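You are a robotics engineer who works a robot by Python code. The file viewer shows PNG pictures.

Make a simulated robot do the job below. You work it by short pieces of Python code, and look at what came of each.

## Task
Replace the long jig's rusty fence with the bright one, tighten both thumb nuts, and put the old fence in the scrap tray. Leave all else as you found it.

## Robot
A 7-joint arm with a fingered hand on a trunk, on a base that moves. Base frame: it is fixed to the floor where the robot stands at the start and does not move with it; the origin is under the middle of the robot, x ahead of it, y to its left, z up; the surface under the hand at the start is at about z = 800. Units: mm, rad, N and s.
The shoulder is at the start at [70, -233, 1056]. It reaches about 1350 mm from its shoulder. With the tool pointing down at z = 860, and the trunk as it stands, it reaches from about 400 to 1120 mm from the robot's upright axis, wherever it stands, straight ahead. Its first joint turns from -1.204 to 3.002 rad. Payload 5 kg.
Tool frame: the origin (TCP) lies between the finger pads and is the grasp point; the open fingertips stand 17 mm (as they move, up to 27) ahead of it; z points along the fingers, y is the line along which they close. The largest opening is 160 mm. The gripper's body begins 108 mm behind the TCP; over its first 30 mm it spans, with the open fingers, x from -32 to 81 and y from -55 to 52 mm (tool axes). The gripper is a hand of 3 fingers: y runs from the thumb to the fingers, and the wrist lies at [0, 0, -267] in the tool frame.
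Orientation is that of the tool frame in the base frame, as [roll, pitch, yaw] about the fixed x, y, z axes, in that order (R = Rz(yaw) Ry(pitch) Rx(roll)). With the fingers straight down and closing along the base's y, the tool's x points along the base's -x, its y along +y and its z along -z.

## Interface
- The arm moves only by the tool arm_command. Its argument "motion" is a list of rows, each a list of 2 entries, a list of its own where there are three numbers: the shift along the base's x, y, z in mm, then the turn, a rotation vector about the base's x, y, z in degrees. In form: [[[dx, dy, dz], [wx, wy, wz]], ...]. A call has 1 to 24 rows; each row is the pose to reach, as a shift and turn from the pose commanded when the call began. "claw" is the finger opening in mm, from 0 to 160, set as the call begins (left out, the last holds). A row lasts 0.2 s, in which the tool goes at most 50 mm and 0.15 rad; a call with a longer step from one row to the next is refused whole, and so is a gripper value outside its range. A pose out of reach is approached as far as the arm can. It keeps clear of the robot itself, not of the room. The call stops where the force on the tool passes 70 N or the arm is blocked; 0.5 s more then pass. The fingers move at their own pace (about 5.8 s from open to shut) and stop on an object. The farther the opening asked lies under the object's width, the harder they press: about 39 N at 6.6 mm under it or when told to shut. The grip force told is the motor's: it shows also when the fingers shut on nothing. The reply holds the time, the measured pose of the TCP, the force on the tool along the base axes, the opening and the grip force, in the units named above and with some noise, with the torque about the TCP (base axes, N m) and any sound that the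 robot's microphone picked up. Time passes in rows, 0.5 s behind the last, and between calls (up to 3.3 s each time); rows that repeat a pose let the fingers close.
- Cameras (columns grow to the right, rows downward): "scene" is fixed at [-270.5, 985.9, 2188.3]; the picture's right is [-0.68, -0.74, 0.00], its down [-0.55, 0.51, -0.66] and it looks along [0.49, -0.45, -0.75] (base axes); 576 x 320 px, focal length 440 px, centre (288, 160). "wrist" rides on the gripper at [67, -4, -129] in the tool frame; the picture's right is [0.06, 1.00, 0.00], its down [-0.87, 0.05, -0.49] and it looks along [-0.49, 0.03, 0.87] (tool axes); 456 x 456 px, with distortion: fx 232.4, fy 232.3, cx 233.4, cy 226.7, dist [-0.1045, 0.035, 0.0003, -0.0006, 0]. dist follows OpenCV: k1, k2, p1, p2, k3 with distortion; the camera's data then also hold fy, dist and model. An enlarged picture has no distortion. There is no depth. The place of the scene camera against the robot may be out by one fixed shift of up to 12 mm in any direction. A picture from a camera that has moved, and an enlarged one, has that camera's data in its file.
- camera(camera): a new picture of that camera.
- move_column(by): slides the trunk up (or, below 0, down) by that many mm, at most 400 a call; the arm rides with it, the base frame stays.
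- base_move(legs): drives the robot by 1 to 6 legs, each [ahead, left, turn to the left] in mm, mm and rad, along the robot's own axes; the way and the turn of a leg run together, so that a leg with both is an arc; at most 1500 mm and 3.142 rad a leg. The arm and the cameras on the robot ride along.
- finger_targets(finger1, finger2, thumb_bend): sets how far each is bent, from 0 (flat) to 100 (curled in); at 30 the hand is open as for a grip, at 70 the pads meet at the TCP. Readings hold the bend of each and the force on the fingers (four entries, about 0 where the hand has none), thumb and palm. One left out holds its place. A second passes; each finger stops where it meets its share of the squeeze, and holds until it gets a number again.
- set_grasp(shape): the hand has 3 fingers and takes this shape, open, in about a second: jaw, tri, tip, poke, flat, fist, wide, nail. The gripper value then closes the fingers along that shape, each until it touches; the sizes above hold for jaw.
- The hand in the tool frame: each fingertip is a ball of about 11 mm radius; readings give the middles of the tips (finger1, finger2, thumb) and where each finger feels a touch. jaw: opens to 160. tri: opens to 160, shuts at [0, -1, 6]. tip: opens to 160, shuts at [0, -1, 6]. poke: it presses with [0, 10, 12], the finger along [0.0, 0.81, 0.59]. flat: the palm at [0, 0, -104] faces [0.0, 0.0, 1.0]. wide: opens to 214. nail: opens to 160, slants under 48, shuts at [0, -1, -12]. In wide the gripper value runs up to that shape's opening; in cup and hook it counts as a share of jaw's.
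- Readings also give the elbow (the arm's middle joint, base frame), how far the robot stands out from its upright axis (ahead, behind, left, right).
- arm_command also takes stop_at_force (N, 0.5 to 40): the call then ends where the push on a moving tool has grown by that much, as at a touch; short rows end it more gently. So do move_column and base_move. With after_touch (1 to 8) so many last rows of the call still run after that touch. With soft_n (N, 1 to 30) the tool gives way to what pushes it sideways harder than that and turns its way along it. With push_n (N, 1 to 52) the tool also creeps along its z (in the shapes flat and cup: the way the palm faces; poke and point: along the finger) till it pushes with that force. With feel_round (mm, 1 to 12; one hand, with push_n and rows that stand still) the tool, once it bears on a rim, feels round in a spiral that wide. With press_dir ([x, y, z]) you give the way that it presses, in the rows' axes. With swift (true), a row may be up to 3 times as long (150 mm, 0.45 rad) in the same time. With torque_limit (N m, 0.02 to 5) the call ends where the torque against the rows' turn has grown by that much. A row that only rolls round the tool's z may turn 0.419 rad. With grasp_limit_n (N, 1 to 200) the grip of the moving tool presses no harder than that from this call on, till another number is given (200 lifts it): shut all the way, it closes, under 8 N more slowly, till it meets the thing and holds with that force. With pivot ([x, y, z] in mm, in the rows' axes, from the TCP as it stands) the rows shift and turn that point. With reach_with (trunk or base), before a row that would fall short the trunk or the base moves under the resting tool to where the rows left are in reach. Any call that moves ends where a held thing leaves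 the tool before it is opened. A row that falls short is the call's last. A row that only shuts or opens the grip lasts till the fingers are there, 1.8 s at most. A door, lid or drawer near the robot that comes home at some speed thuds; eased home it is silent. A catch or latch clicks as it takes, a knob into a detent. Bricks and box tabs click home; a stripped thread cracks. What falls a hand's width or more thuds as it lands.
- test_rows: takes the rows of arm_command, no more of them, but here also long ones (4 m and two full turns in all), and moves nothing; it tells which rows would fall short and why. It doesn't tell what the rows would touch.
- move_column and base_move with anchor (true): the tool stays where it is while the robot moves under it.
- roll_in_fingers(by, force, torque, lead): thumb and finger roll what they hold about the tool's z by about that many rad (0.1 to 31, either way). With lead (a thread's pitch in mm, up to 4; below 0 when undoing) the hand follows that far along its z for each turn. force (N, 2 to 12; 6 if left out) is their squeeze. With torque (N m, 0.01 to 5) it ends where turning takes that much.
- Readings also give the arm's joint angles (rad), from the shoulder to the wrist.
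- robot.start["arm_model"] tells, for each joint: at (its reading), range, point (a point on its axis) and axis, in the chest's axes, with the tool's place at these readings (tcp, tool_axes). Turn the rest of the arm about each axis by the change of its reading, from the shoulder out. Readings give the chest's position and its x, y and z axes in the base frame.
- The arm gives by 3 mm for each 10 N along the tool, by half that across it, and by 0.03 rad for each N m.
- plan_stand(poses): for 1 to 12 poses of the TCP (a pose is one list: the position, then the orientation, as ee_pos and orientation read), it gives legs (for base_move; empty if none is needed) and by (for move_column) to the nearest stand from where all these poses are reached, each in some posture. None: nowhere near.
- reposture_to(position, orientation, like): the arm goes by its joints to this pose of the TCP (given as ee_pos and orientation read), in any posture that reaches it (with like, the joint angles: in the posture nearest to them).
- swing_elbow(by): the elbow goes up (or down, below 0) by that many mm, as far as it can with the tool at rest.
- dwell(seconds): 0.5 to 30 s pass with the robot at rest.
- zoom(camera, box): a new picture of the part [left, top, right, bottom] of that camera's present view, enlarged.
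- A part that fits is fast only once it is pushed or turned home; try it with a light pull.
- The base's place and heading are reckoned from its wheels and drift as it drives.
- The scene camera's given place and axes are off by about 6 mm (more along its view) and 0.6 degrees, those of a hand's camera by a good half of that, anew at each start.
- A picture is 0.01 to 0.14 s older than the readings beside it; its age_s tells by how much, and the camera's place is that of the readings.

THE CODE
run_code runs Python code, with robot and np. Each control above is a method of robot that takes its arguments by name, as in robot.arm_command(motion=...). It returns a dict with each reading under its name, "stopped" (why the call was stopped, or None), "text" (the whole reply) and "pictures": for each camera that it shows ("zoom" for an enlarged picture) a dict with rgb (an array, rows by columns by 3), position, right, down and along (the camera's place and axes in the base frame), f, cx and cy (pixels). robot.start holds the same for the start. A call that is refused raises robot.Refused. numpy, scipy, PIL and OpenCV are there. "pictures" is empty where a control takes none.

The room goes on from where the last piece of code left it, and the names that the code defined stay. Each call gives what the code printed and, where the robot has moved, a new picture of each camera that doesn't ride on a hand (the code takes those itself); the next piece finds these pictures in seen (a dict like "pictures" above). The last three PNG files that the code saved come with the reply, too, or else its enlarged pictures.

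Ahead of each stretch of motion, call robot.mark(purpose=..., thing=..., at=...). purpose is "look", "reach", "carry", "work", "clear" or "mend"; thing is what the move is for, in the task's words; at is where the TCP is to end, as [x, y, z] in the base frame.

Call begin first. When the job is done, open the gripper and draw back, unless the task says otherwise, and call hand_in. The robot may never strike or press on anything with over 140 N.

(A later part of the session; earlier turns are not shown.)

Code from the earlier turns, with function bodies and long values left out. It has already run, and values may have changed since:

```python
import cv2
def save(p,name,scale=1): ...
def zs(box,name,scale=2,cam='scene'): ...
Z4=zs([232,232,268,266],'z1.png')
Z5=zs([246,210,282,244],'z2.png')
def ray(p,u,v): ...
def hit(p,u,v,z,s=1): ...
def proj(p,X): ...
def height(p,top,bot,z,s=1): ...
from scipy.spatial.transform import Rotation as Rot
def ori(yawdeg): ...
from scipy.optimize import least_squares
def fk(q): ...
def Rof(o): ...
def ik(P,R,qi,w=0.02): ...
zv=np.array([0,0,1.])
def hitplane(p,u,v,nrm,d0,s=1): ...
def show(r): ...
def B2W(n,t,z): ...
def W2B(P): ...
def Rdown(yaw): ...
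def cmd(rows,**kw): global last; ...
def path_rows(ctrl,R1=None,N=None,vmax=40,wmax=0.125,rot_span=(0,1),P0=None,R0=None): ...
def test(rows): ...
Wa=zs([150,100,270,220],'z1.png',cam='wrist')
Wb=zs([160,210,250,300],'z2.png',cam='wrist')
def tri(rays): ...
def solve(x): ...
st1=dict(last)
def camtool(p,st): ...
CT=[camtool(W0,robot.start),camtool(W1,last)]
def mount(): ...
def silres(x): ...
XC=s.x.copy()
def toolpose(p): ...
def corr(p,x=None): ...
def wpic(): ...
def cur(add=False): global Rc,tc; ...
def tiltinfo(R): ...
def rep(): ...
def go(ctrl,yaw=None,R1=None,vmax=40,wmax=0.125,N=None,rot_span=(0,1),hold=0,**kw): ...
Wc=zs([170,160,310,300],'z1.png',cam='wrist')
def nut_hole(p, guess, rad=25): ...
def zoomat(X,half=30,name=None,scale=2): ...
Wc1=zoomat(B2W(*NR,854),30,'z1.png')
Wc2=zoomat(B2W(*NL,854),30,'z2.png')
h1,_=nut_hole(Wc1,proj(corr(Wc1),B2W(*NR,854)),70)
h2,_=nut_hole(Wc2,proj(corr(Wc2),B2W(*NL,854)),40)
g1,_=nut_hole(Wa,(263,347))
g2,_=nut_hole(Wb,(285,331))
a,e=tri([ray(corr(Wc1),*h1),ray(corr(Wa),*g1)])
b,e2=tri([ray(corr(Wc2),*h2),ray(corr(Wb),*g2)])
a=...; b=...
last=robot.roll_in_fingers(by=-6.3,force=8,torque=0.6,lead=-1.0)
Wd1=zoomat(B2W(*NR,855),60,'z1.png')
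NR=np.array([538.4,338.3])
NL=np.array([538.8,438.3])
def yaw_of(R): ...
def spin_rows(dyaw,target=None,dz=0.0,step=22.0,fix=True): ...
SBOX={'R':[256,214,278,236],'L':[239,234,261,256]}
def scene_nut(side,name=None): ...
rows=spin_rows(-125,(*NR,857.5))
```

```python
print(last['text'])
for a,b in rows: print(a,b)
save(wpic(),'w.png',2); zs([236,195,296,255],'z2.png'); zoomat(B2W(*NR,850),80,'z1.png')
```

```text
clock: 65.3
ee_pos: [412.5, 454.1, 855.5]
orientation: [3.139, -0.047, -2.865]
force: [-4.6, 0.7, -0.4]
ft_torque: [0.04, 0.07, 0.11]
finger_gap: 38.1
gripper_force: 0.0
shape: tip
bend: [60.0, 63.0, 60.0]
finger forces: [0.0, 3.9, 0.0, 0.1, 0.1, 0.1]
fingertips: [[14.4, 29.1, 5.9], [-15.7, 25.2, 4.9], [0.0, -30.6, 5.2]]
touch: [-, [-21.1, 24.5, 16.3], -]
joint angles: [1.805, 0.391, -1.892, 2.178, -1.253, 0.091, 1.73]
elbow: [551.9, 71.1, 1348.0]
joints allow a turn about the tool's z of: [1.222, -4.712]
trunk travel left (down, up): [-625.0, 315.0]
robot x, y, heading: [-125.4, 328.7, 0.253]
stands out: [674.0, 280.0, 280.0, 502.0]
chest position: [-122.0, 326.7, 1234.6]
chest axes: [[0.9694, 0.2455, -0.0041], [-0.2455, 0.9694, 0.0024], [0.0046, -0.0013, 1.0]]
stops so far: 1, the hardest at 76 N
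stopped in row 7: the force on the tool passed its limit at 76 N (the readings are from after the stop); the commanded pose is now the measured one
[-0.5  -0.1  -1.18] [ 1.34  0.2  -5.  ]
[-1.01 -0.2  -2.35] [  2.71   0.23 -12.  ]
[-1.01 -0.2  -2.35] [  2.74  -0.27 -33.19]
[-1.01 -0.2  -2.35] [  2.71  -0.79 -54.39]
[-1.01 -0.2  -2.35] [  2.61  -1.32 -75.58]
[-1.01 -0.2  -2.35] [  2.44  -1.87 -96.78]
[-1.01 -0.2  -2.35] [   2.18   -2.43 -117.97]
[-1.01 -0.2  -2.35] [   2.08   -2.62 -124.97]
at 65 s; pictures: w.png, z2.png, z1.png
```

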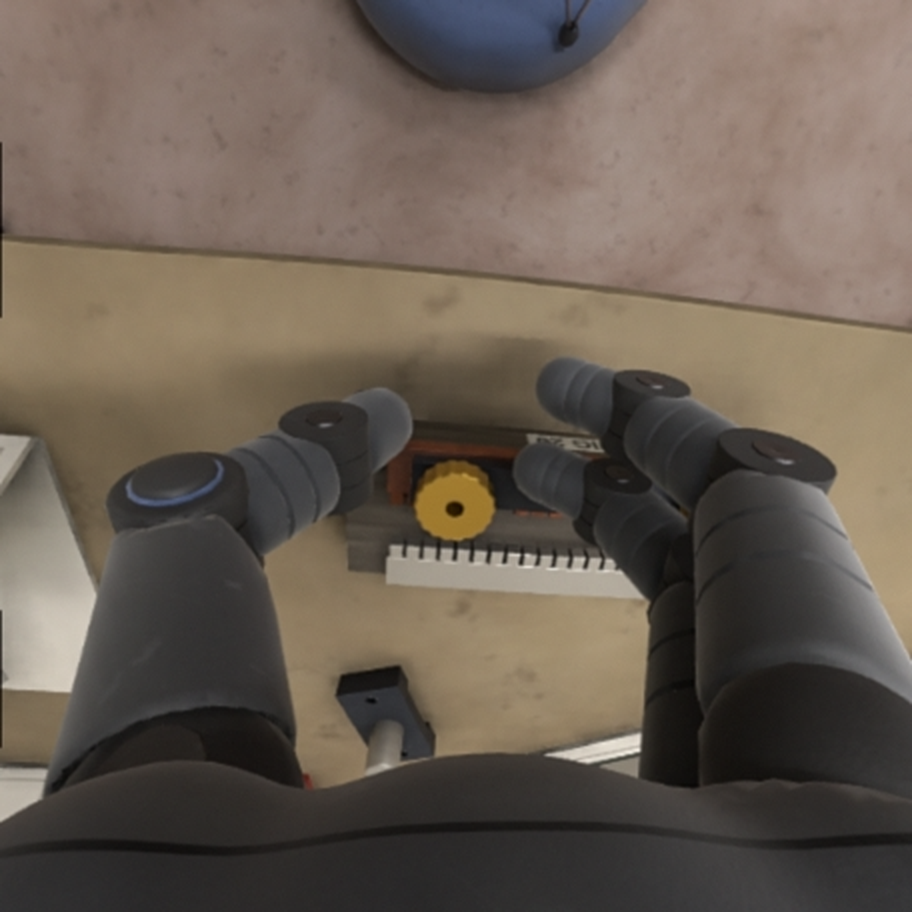

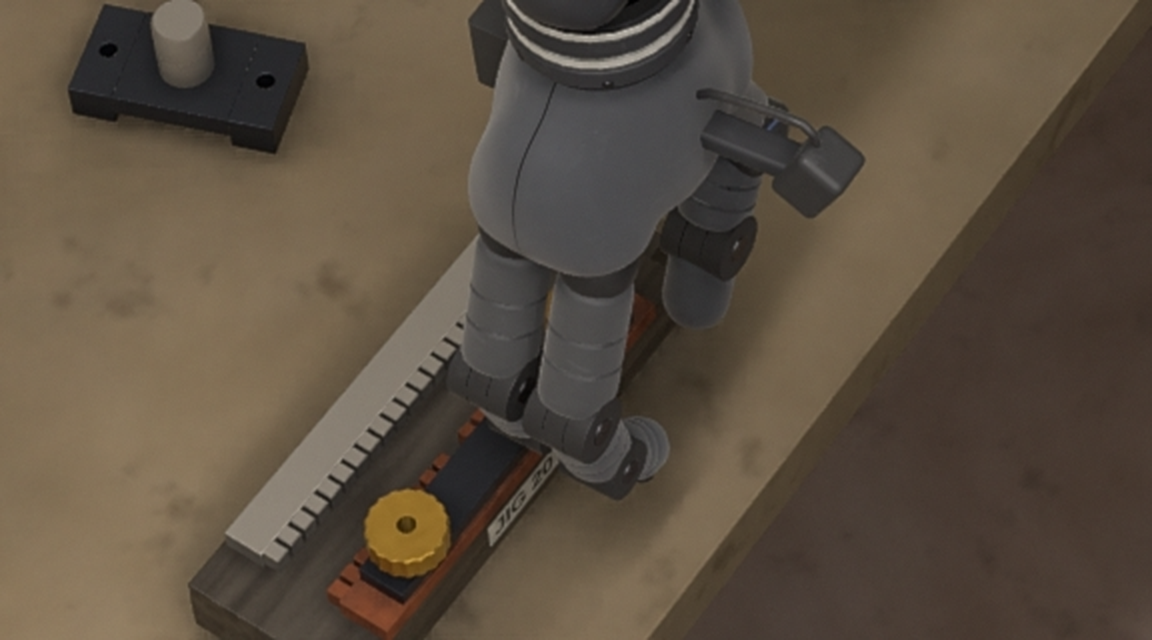

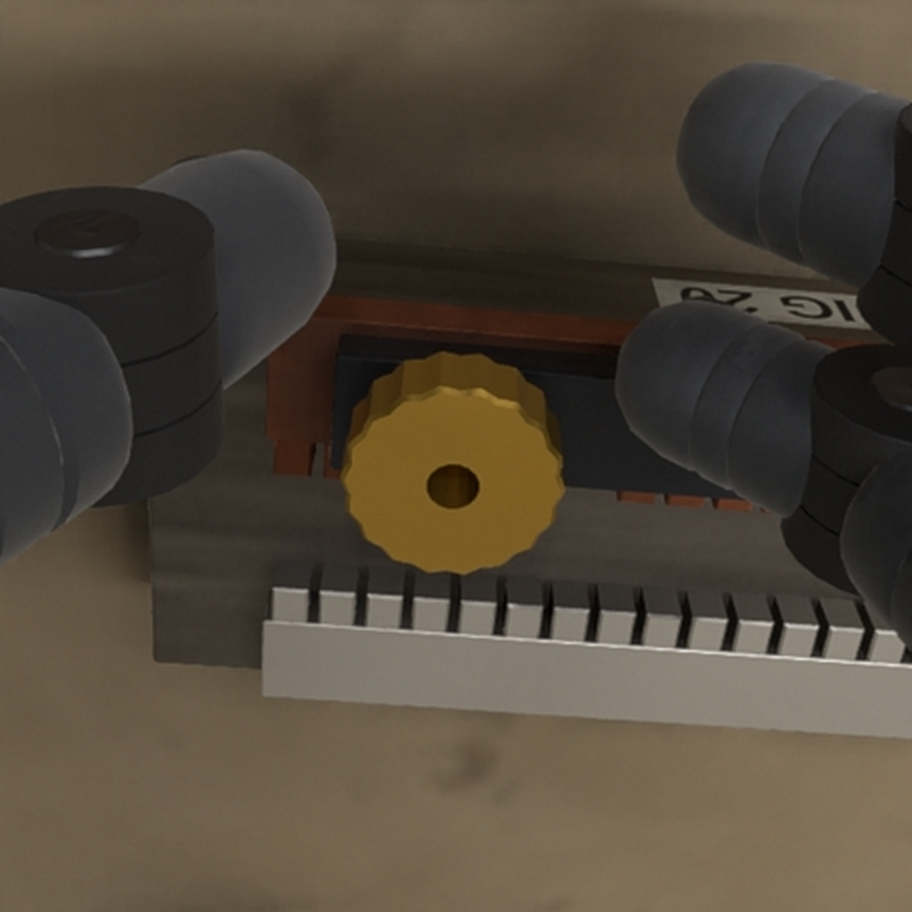

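```python
def fkw(q,cp,ca):
    p,r,_=fk(np.array(q)); C=np.array(ca).T; return np.array(cp)+C@p,C@r
for q,cp,ca in [([1.794, 0.368, -1.869, 2.133, -1.326, 0.07, 0.209],[-119.8, 326.6, 1235.9],[[0.9694, 0.2455, -0.0046], [-0.2454, 0.9694, 0.0025], [0.0051, -0.0013, 1.0]]),(last['joint angles'],last['chest position'],last['chest axes']),(st1['joint angles'],st1['chest position'],st1['chest axes'])]:
    p,r=fkw(q,cp,ca); print(W2B(p),tiltinfo(r))
P,R=cur(); print('touch',W2B(P+R@np.array([-21.1,24.5,16.3])))
We=zoomat(B2W(*NR,850),80); c=corr(We)
h,_=nut_hole(We,(226,243),20); print('nut',W2B(hit(c,*h,856)))
for nm,a,b,b2 in [('bar corner',(338,357),(608,534),(529,177)),('fence corner',(266,318),(622,438),(543,63)),('comb far',(262,695),(78,406),None),('comb near',(264,620),(200,413),(38,40)),('base far',(154,660),(66,235),None)]:
    rs=[ray(c,a[0]/2,a[1]/2),ray(corr(Wa),b[0]/2,b[1]/2)]
    if b2: rs.append(ray(corr(Wc),b2[0]/2,b2[1]/2))
    X,e=tri(rs); print(nm,W2B(X),e)
```

```text
[536.01 341.63 864.16] yaw 281.91 z-axis(n,t) [ 0.05 -2.87]
[507.62 344.14 858.93] yaw 195.93 z-axis(n,t) [-2.42 -0.19]
[520.59 336.18 921.8 ] yaw 284.11 z-axis(n,t) [ 0.58 -0.11]
touch [531.52 366.16 839.2 ]
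nut [540.11 338.07 856.  ]
bar corner [530.09 321.4  842.16] [ 0.57 -0.26  0.29 -0.45  0.07  0.04 -0.2   0.13  0.08]
fence corner [528.94 311.21 835.22] [ 0.31 -0.13  0.16 -0.38 -0.    0.02  0.03  0.12  0.02]
comb far [596.38 311.43 833.86] [ 0.12 -0.07  0.11 -0.17  0.06 -0.03]
comb near [581.24 311.55 834.01] [ 0.15 -0.07  0.12 -0.35 -0.03 -0.07  0.16  0.08  0.05]
base far [598.24 292.64 825.61] [-0.03  0.02 -0.03  0.04 -0.02  0.01]
at 65 s; pictures: 076_zoom.png
```

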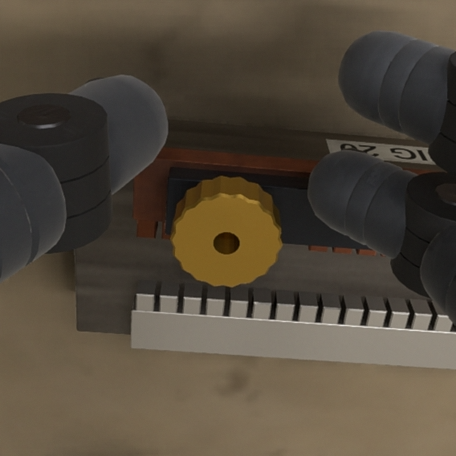

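```python
h0,_=nut_hole(Z5,(314,130),18); h1_,_=nut_hole(Z4,(289,114),18); print(h0*2,h1_*2)
REF={'R':hit(Z5,*h0,855),'L':hit(Z4,*h1_,855)}
def scene_nut(side,name=None):
    p=robot.zoom(camera='scene',box=SBOX[side])['pictures']['zoom']
    if name: save(p,name,1.5)
    ref=REF[side]
    try:
        h,ar=nut_hole(p,proj(p,ref+[0,0,2]),26)
    except Exception as e: return None
    o,d=ray(p,*h); t=((ref-o)[:2]@d[:2])/(d[:2]@d[:2]); X=o+t*d
    return float(round(X[2],2)), float(round(np.linalg.norm((X-ref)[:2]),2)), int(ar)
robot.mark(purpose='mend',thing='right thumb nut',at=list(B2W(*NR,861.5)))
go([(510,341,868),(522,339,865),(*NR,861.5)],yaw=180,vmax=6,wmax=0.06,claw=36,stop_at_force=15)
print(last.get('touch'))
zoomat(B2W(*NR,856),70,'z1.png')
```

```text
[628.61 262.07] [578.6  230.09]
TCP [535.37 338.89 860.72] yaw 179.78 z-axis(n,t) [ 0.05 -0.34] | stop None t 67.3 F [-0.66  1.09 -0.3 ] T [ 0.03 -0.02 -0.01] gap 36.8 grip 0.0 [0.0, 0.1, 0.1, 0.1, 0.1, 0.0] [[16.2, 29.4, 6.2], [-15.2, 29.2, 6.3], [0.3, -29.8, 4.8]] q7 1.997
None
at 67 s; pictures: scene, z1.png
```

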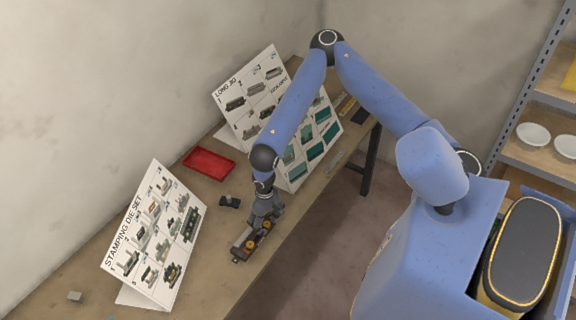

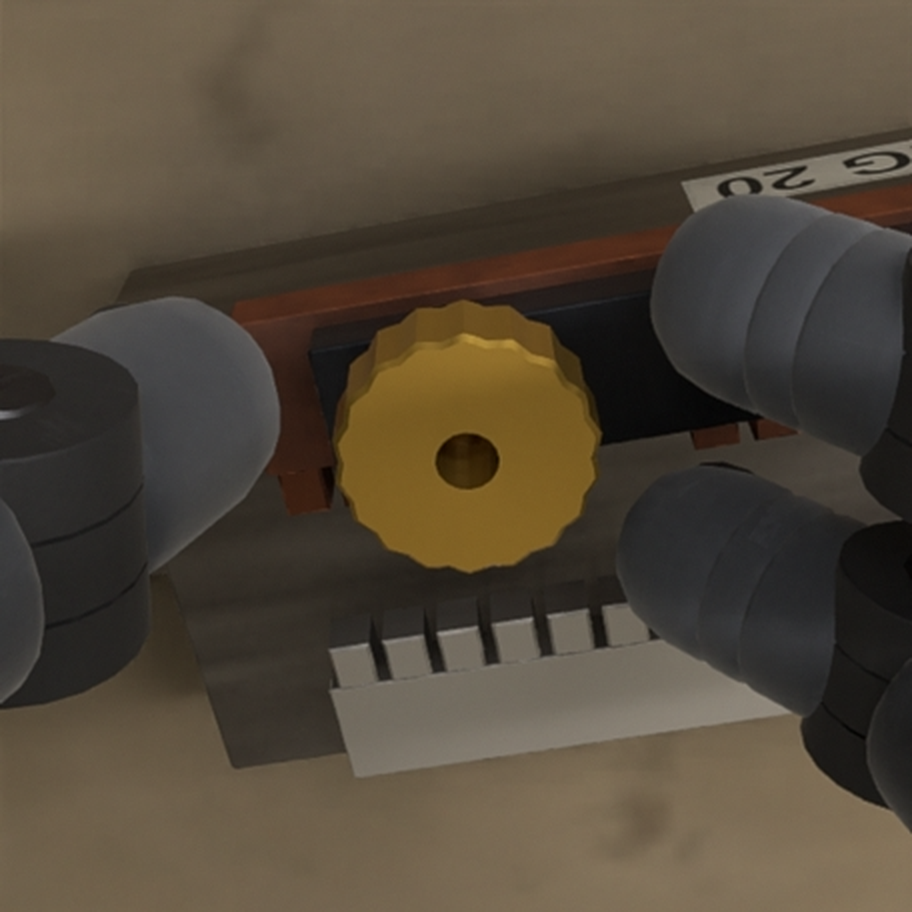

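```python
Wf=zoomat(B2W(*NR,856),70)
Wf2=zoomat(B2W(*NL,855),30,'z2.png')
OBS=[]
def ob(p,name,u,v,s=2): OBS.append((p,name,u/s,v/s))
ob(Wa,'nR0',*g1,1); ob(Wc1,'nR0',*h1,1); ob(Wb,'nL',*g2,1); ob(Wc2,'nL',*h2,1)
ob(Wd1,'nR1',*nut_hole(Wd1,(227,230),35)[0],1); ob(We,'nR1',*nut_hole(We,(226,243),25)[0],1); ob(Wf,'nR1',467.5,461)
for nm,l in {'bar':[(We,338,357),(Wa,608,534),(Wc,529,177),(Wd1,544,226),(Wf,309,351)],
 'fence':[(We,266,318),(Wa,622,438),(Wc,543,63),(Wd1,565,100),(Wf,233,320)],
 'combfar':[(We,262,695),(Wa,78,406),(Wf,356,777)],'combnear':[(We,264,620),(Wa,200,413),(Wc,38,40),(Wf,330,688)],
 'basefar':[(We,154,660),(Wa,66,235),(Wf,234,767)]}.items():
    for p,u,v in l: ob(p,nm,u,v)
def bundle(verbose=True):
    global XC,PT
    names=sorted({o[1] for o in OBS})
    def f(x,ret=False):
        res=list(silres(x)*0.7); out={}; det={}
        for nm in names:
            X,e=tri([ray(corr(p,x),u,v) for p,k,u,v in OBS if k==nm]); res+=list(e/0.25); out[nm]=W2B(X); det[nm]=np.linalg.norm(e.reshape(-1,3),axis=1)
        if 'nR0' in out:
            res+=list((out['nR0'][:2]-out['nR1'][:2])/0.3); res.append((out['nR0'][2]-out['nL'][2])/0.4); res.append((np.linalg.norm(out['nR0']-out['nL'])-100)/0.5)
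        return (out,det) if ret else np.array(res)
    s=least_squares(f,XC); XC=s.x; PT,det=f(s.x,True)
    if verbose:
        print(s.x[:3],np.degrees(s.x[3:6]),s.x[6:])
        for k in PT: print(k,PT[k],det[k])
bundle()
print(scene_nut('R','z1.png'),scene_nut('L'))
print(nut_hole(Wf2,proj(corr(Wf2),B2W(*NL,855)),60))
```

```text
[-1.52 -0.85  0.7 ] [ 0.18  0.13 -0.34] [11.29 12.02]
bar [530.99 322.29 840.34] [0.68 0.64 0.53 0.95 0.65]
basefar [598.39 294.62 824.54] [0.88 0.37 0.77]
combfar [596.34 313.24 832.81] [0.77 0.12 0.72]
combnear [581.37 313.12 832.84] [0.73 0.06 0.2  0.74]
fence [529.68 312.54 832.49] [1.49 0.26 0.28 0.44 1.52]
nL [537.98 436.31 855.38] [0.02 0.02]
nR0 [538.75 338.28 855.22] [0.04 0.04]
nR1 [539.53 338.42 855.54] [0.17 0.57 0.57]
(856.1, 0.16, 460) (854.71, 0.37, 350)
(array([226.86, 230.64]), np.int32(3690))
at 67 s; pictures: z2.png, z1.png
```

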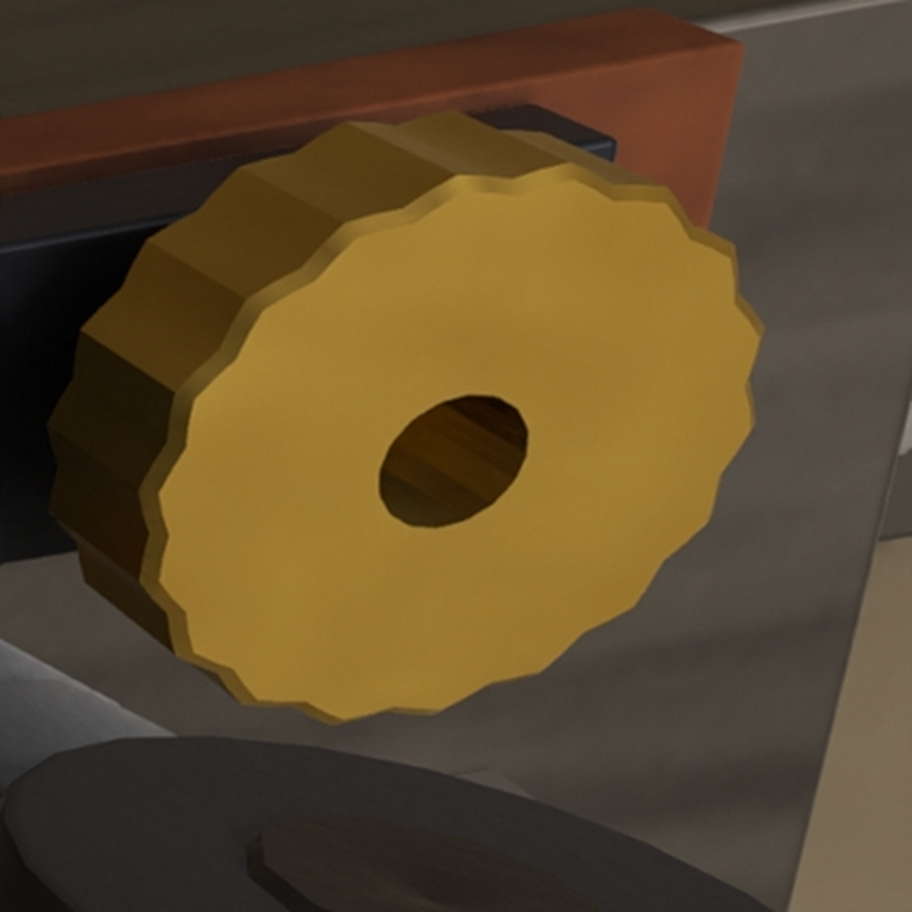

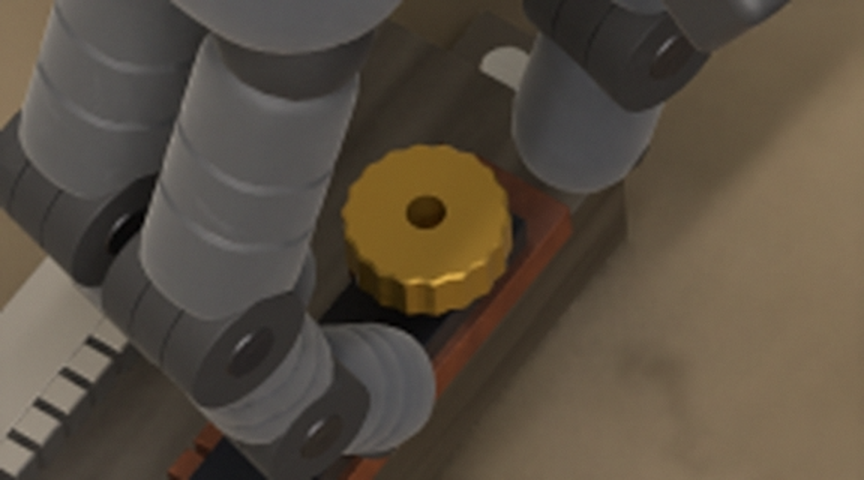

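```python
ob(Wf2,'nL',226.86,230.64,1)
OBS=[(p,(k+'2' if k in('bar','fence') and (p is We or p is Wf) else k),u,v) for p,k,u,v in OBS]
def key(p): return tuple(np.round(p['position'],1))
def bundle(verbose=True):
    global XC,PT
    names=sorted({o[1] for o in OBS}); keys=list(dict.fromkeys(key(o[0]) for o in OBS))
    def f(x,ret=False):
        res=list(silres(x[:8])*0.7); out={}; det={}; off=x[8:].reshape(-1,6)
        res+=list((off[:,:3]/0.6).ravel())+list((off[:,3:]/0.0012).ravel())
        rays={nm:[] for nm in names}
        for p,k,u,v in OBS:
            o,d=ray(corr(p,x),u,v); e=off[keys.index(key(p))]; d=d+np.cross(e[3:],d); rays[k].append((o+e[:3],d/np.linalg.norm(d)))
        for nm in names:
            X,e=tri(rays[nm]); res+=list(e/0.12); out[nm]=W2B(X); det[nm]=np.linalg.norm(e.reshape(-1,3),axis=1)
        res+=list((out['nR0'][:2]-out['nR1'][:2])/0.3); res.append((out['nR0'][2]-out['nL'][2])/0.4); res.append((np.linalg.norm(out['nR0']-out['nL'])-100)/0.4); res.append((out['nR1'][2]-out['nR0'][2]-1.1)/0.3)
        return (out,det) if ret else np.array(res)
    s=least_squares(f,np.r_[XC,np.zeros(6*len(keys))],x_scale='jac'); XC=s.x[:8]; PT,det=f(s.x,True)
    if verbose:
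        print(s.x[:3],np.degrees(s.x[3:6]),s.x[6:8]); print([W2B(e[:3]) for e in s.x[8:].reshape(-1,6)])
        for k in PT: print(k,PT[k],det[k])
bundle()
print(np.array([c[0] for c in CT]))
print('nut now',W2B(hit(corr(Wf),467.5,461,PT['nR1'][2],2)),W2B(cur()[0]))
```

```text
[ 0.15 -1.48 -1.21] [-0.3  -0.02  0.12] [10.5  12.04]
[array([ 0.52, -0.  ,  0.26]), array([ 0.23,  0.16, -0.54]), array([-0.49,  0.16,  0.62]), array([-0.78,  0.58, -0.35]), array([ 0.52, -0.89,  0.02])]
bar [530.38 322.41 838.49] [0.09 0.21 0.3 ]
bar2 [529.96 322.4  841.77] [0.21 0.21]
basefar [598.75 293.47 824.02] [0.19 0.17 0.05]
combfar [596.9  312.29 832.43] [0.07 0.08 0.12]
combnear [581.8  312.24 832.26] [0.15 0.07 0.05 0.13]
fence [529.15 311.83 833.31] [0.1  0.13 0.21]
fence2 [528.64 312.55 833.46] [0.66 0.66]
nL [539.07 437.75 855.06] [0.04 0.05 0.04]
nR0 [539.03 337.98 855.14] [0.01 0.01]
nR1 [538.89 338.25 856.44] [0.12 0.27 0.22]
[[  66.89   -4.43 -130.3 ]
 [  67.85   -5.21 -128.5 ]
 [  67.55   -5.4  -130.97]
 [  67.15   -4.91 -129.66]
 [  65.21   -4.64 -130.59]
 [  67.21   -2.46 -129.09]]
nut now [538.54 339.05 856.44] [535.37 338.89 860.72]
at 67 s; pictures: none, as the robot has not moved
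```

```python
NR=np.array([538.8,338.4]); NL=np.array([539.1,438.1])
robot.mark(purpose='work',thing='right thumb nut',at=list(B2W(*NR,862)))
go([(538.6,338.8,861.2)],yaw=180,N=2,hold=5,claw=10,grasp_limit_n=10)
print(last.get('touch'),last.get('mean force'))
zoomat(B2W(*NR,856),70,'z1.png')
```

```text
TCP [538.34 337.22 861.51] yaw 179.72 z-axis(n,t) [ 0.41 -0.12] | stop None t 68.8 F [-1.84 -2.43 -0.7 ] T [ 0.03 -0.02  0.01] gap 21.0 grip 9.6 [2.0, 2.8, 0.1, 0.1, 8.0, 0.1] [[15.5, 18.5, 4.8], [-14.7, 18.4, 4.6], [0.6, -21.6, 4.1]] q7 1.991
[[10.5, 11.0, 5.4], [-9.6, 10.3, 4.7], [-0.1, -12.3, 3.6]] [-1.05, -2.91, -0.07]
at 69 s; pictures: scene, z1.png
```

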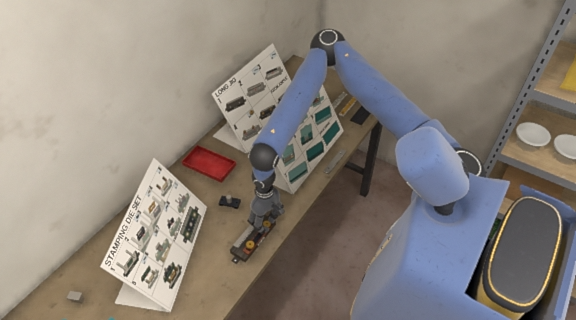

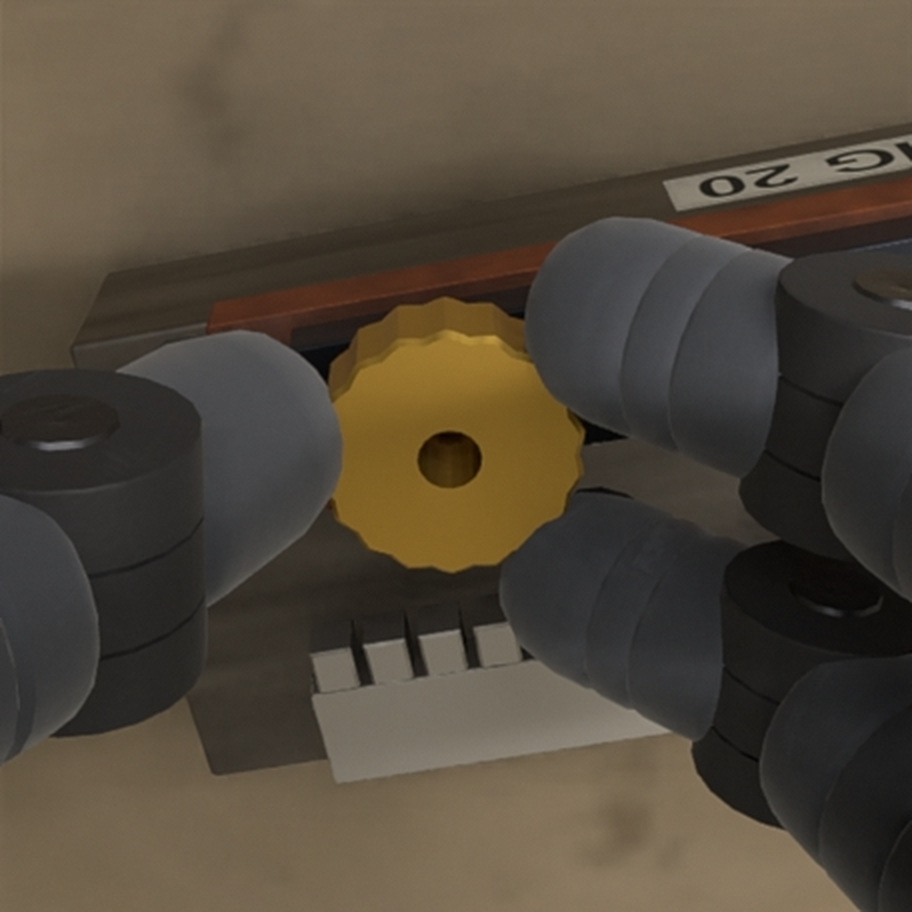

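```python
rows=spin_rows(255,dz=1.2,step=13,fix=False); print(len(rows))
cmd(rows,stop_at_force=15); rep(); print(last.get('touch'),last['joint angles'])
print(scene_nut('R','z2.png')); Wg=zoomat(B2W(*NR,857),70,'z1.png')
```

```text
22
TCP [537.84 338.12 862.34] yaw 74.78 z-axis(n,t) [ 0.07 -0.26] | stop None t 73.7 F [-3.83  1.57 -0.5 ] T [-0.01  0.   -0.02] gap 19.9 grip 10.2 [1.7, 3.8, 0.0, 0.0, 8.1, 0.1] [[15.5, 18.5, 4.8], [-14.7, 18.4, 4.6], [0.6, -21.6, 4.1]] q7 -2.412
[[8.9, 11.5, 5.0], [-10.9, 11.2, 4.9], [0.5, -11.6, 4.7]] [2.065, 0.272, -2.204, 2.168, -0.923, 0.14, -2.412]
(856.88, 0.29, 424)
at 74 s; pictures: scene, z2.png, z1.png
```

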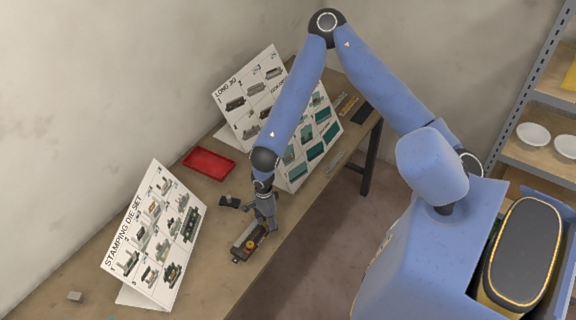

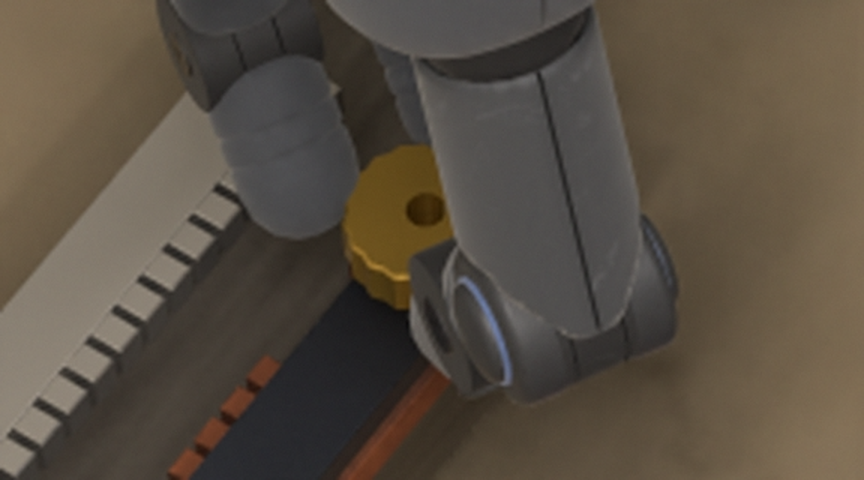

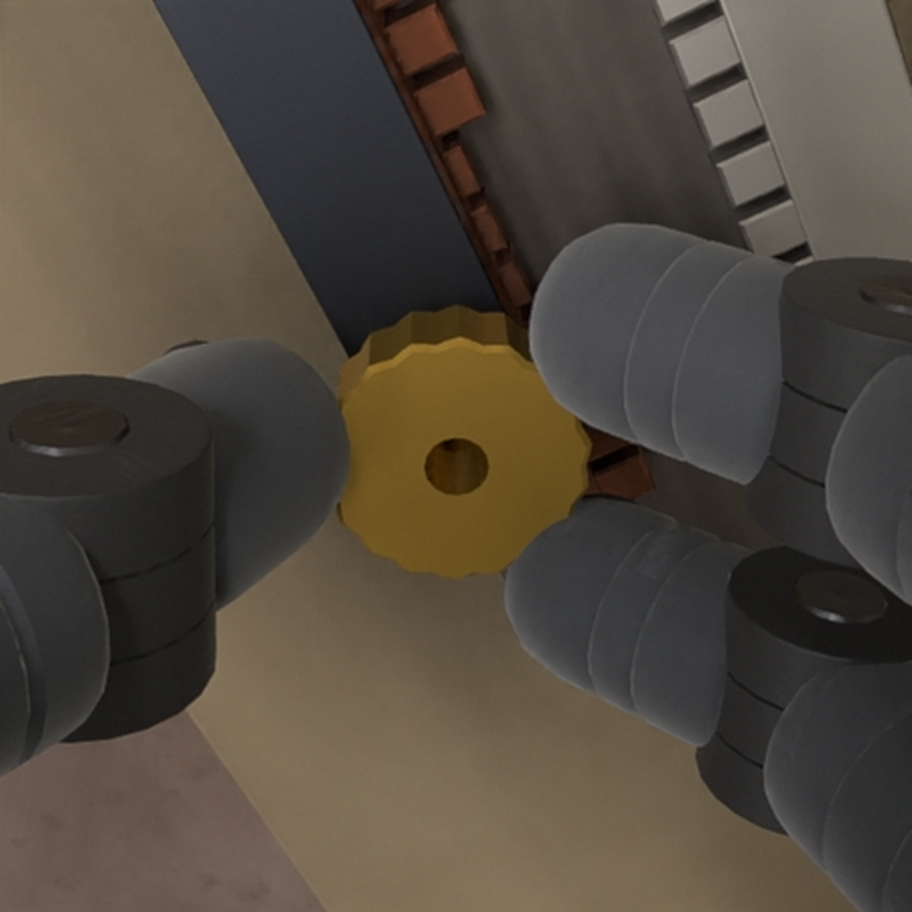

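```python
Z3v=np.zeros(3)
def still(n): return [(Z3v,Z3v)]*n
def brief(tag=''):
    r=last; print(tag,'TCP',W2B(cur(True)[0]),'stop',r['stopped'],'t',r['clock'],'F',W2B(r.get('mean force',r['force'])),'Tz',r['ft_torque'][2],'gap',r['finger_gap'],r['finger forces'],'q7',r['joint angles'][6],r.get('sound',''))
    assert r['stopped'] is None, r['stopped']
def rewind(dyaw,dz=0,target=None):
    cmd(still(3)+spin_rows(dyaw,target=target,dz=dz,step=17,fix=target is not None),claw=35,stop_at_force=12); brief('rewind')
def grip(f=10):
    cmd(still(4),claw=10,grasp_limit_n=f); brief('grip')
def undo_stroke(dyaw=255,dz=2.2):
    rows=spin_rows(dyaw,dz=dyaw/360,step=16,fix=False); a,b=rows[-1]; e=dz-dyaw/360
    rows[-2]=(rows[-2][0]+zv*e/2,rows[-2][1]); rows[-1]=(a+zv*e,b)
    cmd(rows+[rows[-1]],stop_at_force=15); brief('stroke')
rewind(-255,dz=-1.2); print(scene_nut('R'))
grip(); undo_stroke(); print(scene_nut('R','z2.png')); print(last['text'])
```

```text
rewind TCP [538.46 337.72 861.36] stop None t 78.9 F [0.65 0.15 1.  ] Tz -0.03 gap 33.7 [0.0, 0.0, 0.0, 0.0, 0.1, 0.0] q7 1.984 
(856.85, 0.18, 456)
grip TCP [539.59 336.88 862.28] stop None t 80.5 F [-0.53 -3.34  0.37] Tz 0.03 gap 15.5 [3.2, 3.6, 0.1, 0.1, 12.4, 0.1] q7 1.979 
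stroke TCP [537.45 337.99 863.67] stop None t 84.6 F [-3.32  0.73 -4.2 ] Tz -0.03 gap 15.4 [4.3, 5.1, 0.1, 0.0, 10.7, 0.1] q7 -2.424 
(857.63, 0.21, 445)
clock: 84.6
ee_pos: [439.0, 458.3, 863.1]
orientation: [-3.135, 0.008, 1.313]
force: [-3.4, -0.1, -4.2]
ft_torque: [-0.01, 0.03, -0.03]
finger_gap: 15.4
gripper_force: 9.9
shape: tip
bend: [67.0, 67.0, 66.0]
finger forces: [4.3, 5.1, 0.1, 0.0, 10.7, 0.1]
fingertips: [[14.5, 17.6, 5.5], [-14.7, 16.8, 6.3], [-0.3, -20.7, 6.5]]
touch: [[10.5, 11.0, 5.7], [-8.8, 10.9, 6.1], [1.9, -11.5, 6.5]]
joint angles: [2.065, 0.276, -2.206, 2.166, -0.92, 0.147, -2.424]
elbow: [506.2, 122.2, 1474.9]
joints allow a turn about the tool's z of: [5.411, -0.524]
trunk travel left (down, up): [-625.0, 315.0]
robot x, y, heading: [-125.6, 328.7, 0.253]
stands out: [656.0, 280.0, 280.0, 452.0]
chest position: [-122.2, 327.1, 1235.1]
chest axes: [[0.9693, 0.2457, -0.0043], [-0.2457, 0.9694, 0.0021], [0.0047, -0.001, 1.0]]
stops so far: 1, the hardest at 76 N
at 85 s; pictures: scene, z2.png
```

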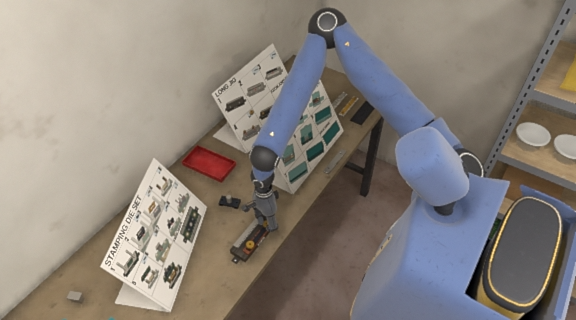

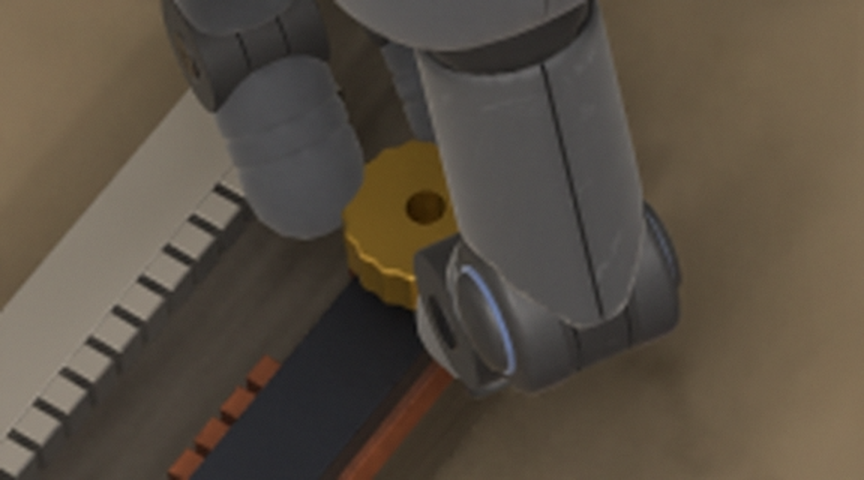

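```python
for i in range(6):
    rewind(-255,dz=-2.2); grip(); undo_stroke(); print(scene_nut('R','z2.png'))
    if last['force'][2]>-2.3: break
Wg=zoomat(B2W(*NR,860),70,'z1.png')
```

```text
rewind TCP [539.39 337.63 861.58] stop None t 90.7 F [ 0.34 -0.29  0.3 ] Tz -0.02 gap 35.3 [0.0, 0.0, 0.0, 0.1, 0.0, 0.0] q7 1.988 
grip TCP [538.75 336.3  860.48] stop None t 92.0 F [-0.8  -1.75 -0.29] Tz 0.0 gap 21.6 [2.6, 2.1, 0.1, 0.1, 7.4, 0.0] q7 1.984 
stroke TCP [537.99 338.28 862.47] stop None t 96.2 F [-3.18  2.96 -1.4 ] Tz -0.04 gap 19.1 [2.7, 3.3, 0.0, 0.0, 9.5, 0.0] q7 -2.417 
(858.33, 0.21, 456)
at 96 s; pictures: scene, z2.png, z1.png
```

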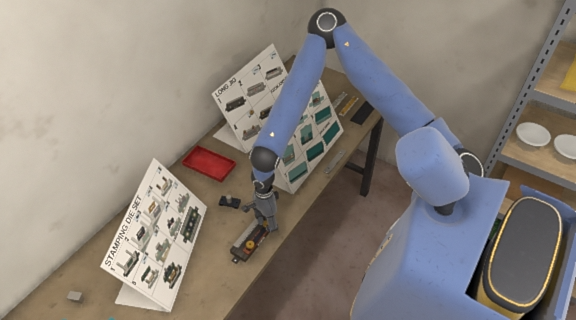

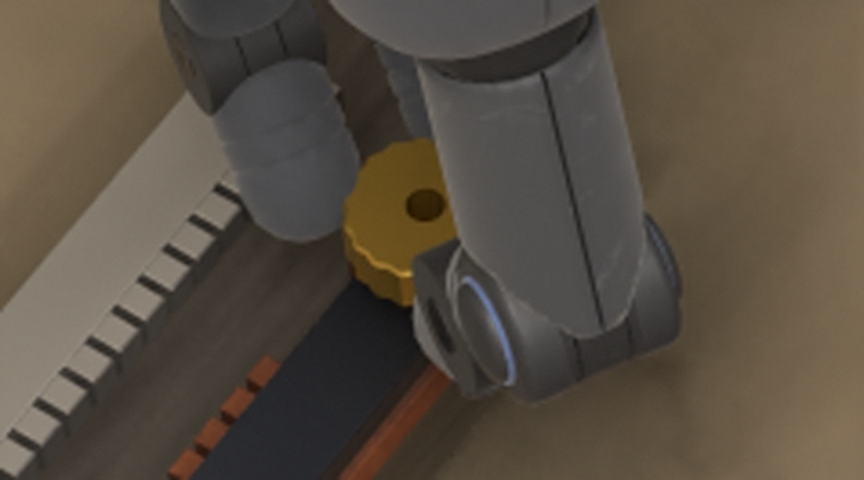

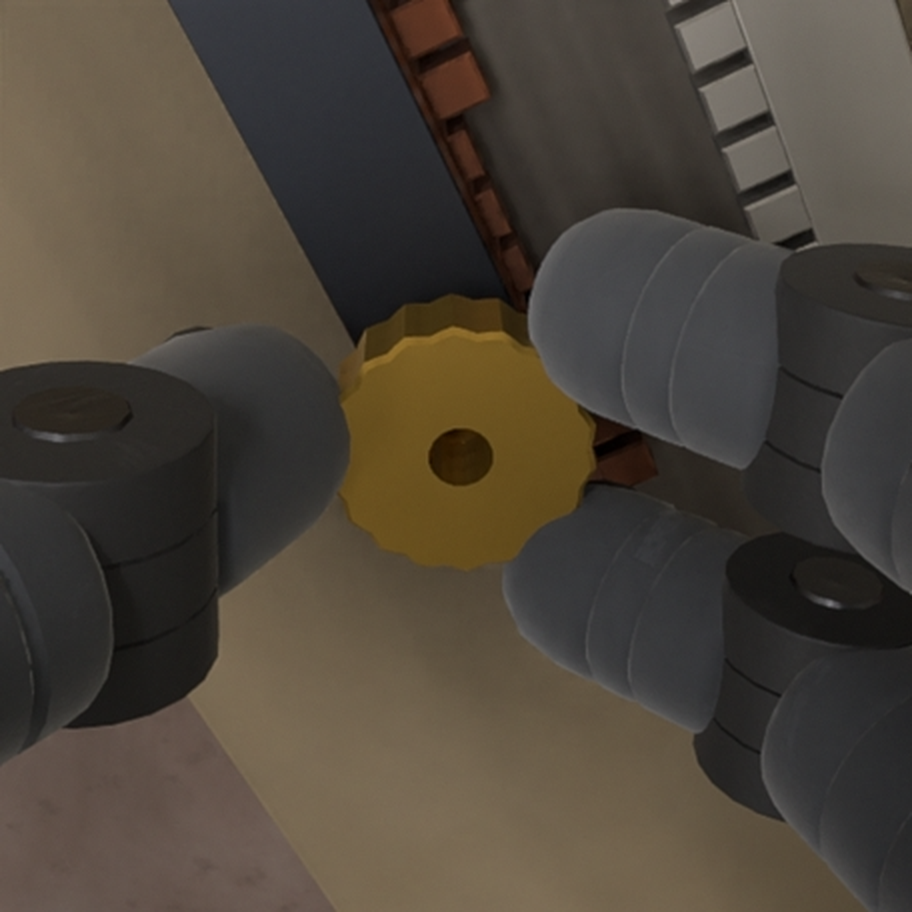

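```python
zprev=858.33
for i in range(6):
    rewind(-255,dz=-2.0); grip(); undo_stroke(dz=2.5); m=scene_nut('R','z2.png'); print(m)
    if m is None or abs(m[0]-zprev-0.73)>0.2 or m[1]>0.5 or last['force'][2]>-1.0: break
    zprev=m[0]
Wg=zoomat(B2W(*NR,860),70,'z1.png')
```

```text
rewind TCP [538.56 337.03 862.13] stop None t 102.2 F [-0.22 -0.05 -0.5 ] Tz 0.02 gap 35.0 [0.1, 0.1, 0.1, 0.0, 0.0, 0.0] q7 1.983 
grip TCP [539.68 336.46 861.5 ] stop None t 103.5 F [-0.3  -2.56  0.31] Tz 0.03 gap 20.7 [1.8, 2.5, 0.0, 0.0, 8.3, 0.0] q7 1.976 
stroke TCP [537.17 337.14 863.81] stop None t 107.5 F [-4.05  0.7  -2.6 ] Tz -0.03 gap 20.1 [2.1, 3.5, 0.1, 0.1, 7.5, 0.0] q7 -2.419 
(859.03, 0.22, 448)
rewind TCP [540.07 339.07 862.49] stop None t 113.7 F [0.24 0.15 0.6 ] Tz 0.0 gap 35.2 [0.0, 0.0, 0.1, 0.0, 0.0, 0.0] q7 1.984 
grip TCP [538.25 338.17 862.17] stop None t 115.0 F [-0.87 -2.67  0.1 ] Tz 0.03 gap 23.7 [1.6, 1.3, 0.1, 0.0, 7.5, 0.0] q7 1.981 
stroke TCP [539.94 336.22 865.44] stop None t 119.1 F [-0.19 -0.78  0.1 ] Tz 0.01 gap 21.3 [3.2, 4.1, 0.0, 0.0, 6.1, 0.0] q7 -2.423 
(864.43, 1.43, 443)
at 119 s; pictures: scene, z2.png, z1.png
```

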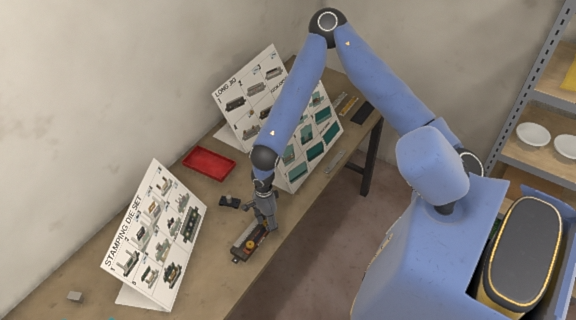

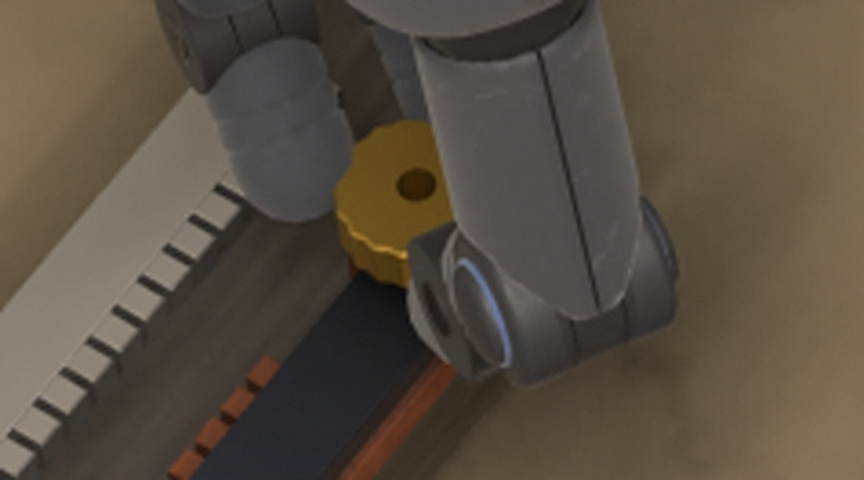

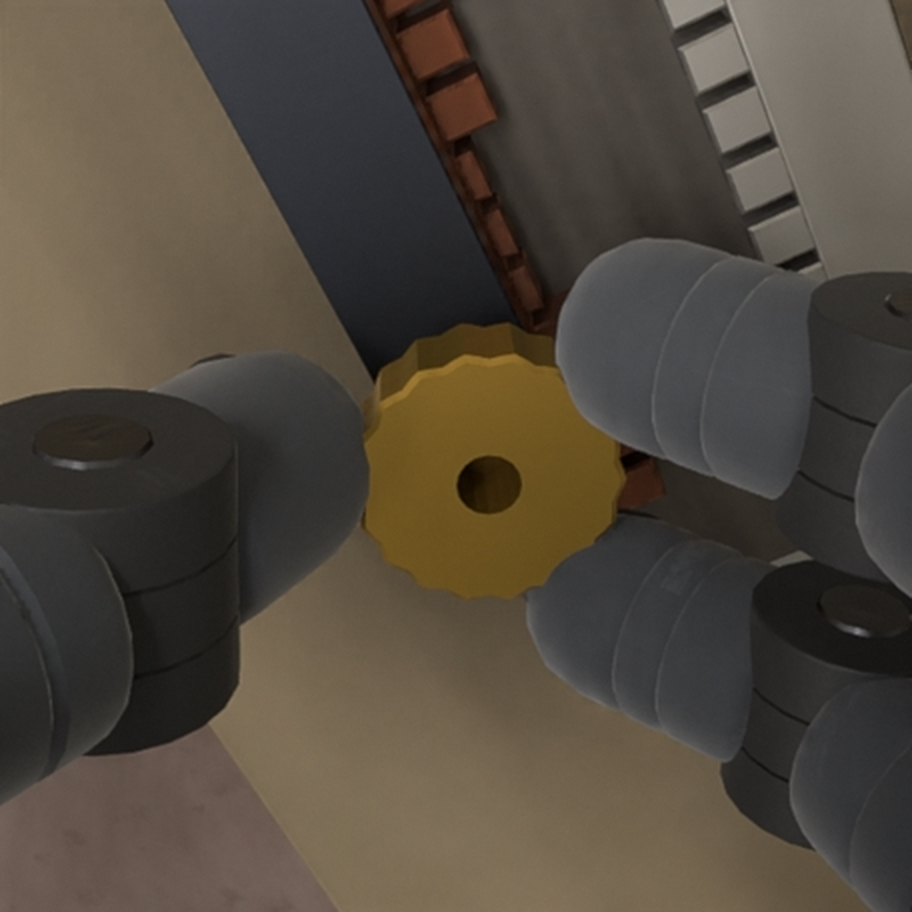

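```python
PR=np.array([545,228.])
robot.mark(purpose='carry',thing='right thumb nut',at=list(B2W(*PR,819)))
go([(540,337,905),(543,270,900),(*PR,880),(*PR,824)],yaw=315,wmax=0.14,rot_span=(0.03,0.97))
go([(*PR,814)],N=6,stop_at_force=2.5); print(last.get('touch'))
Wh=zoomat(B2W(*PR,815),70,'z1.png'); zs([246,190,306,245],'z2.png'); Wh2=zoomat(B2W(*NR,842),30,'z3.png')
```

```text
TCP [542.4  230.8  822.99] yaw 315.31 z-axis(n,t) [-0.35  0.37] | stop None t 123.3 F [-0.39  0.51 -0.4 ] T [-0.02 -0.03  0.03] gap 18.9 grip 10.2 [3.8, 4.1, 0.0, 0.1, 6.7, 0.0] [[15.6, 18.0, 5.9], [-15.2, 18.5, 4.6], [0.1, -21.4, 5.1]] q7 -0.525
TCP [545.64 228.31 819.81] yaw 315.31 z-axis(n,t) [-0.24  0.37] | stop stopped in row 5: the force on the tool changed by as much as was asked; the commanded pose now lies on the row's line, as far along as the tool got t 124.7 F [-0.1   0.44  1.5 ] T [ 0.04 -0.03 -0.01] gap 18.9 grip 10.0 [4.0, 4.4, 0.0, 0.1, 8.5, 0.0] [[15.6, 18.0, 5.9], [-15.2, 18.5, 4.6], [0.1, -21.4, 5.1]] q7 -0.536
[[9.2, 11.9, 5.4], [-10.3, 10.9, 5.3], [-0.1, -14.1, 7.2]]
at 125 s; pictures: scene, z1.png, z2.png, z3.png
```

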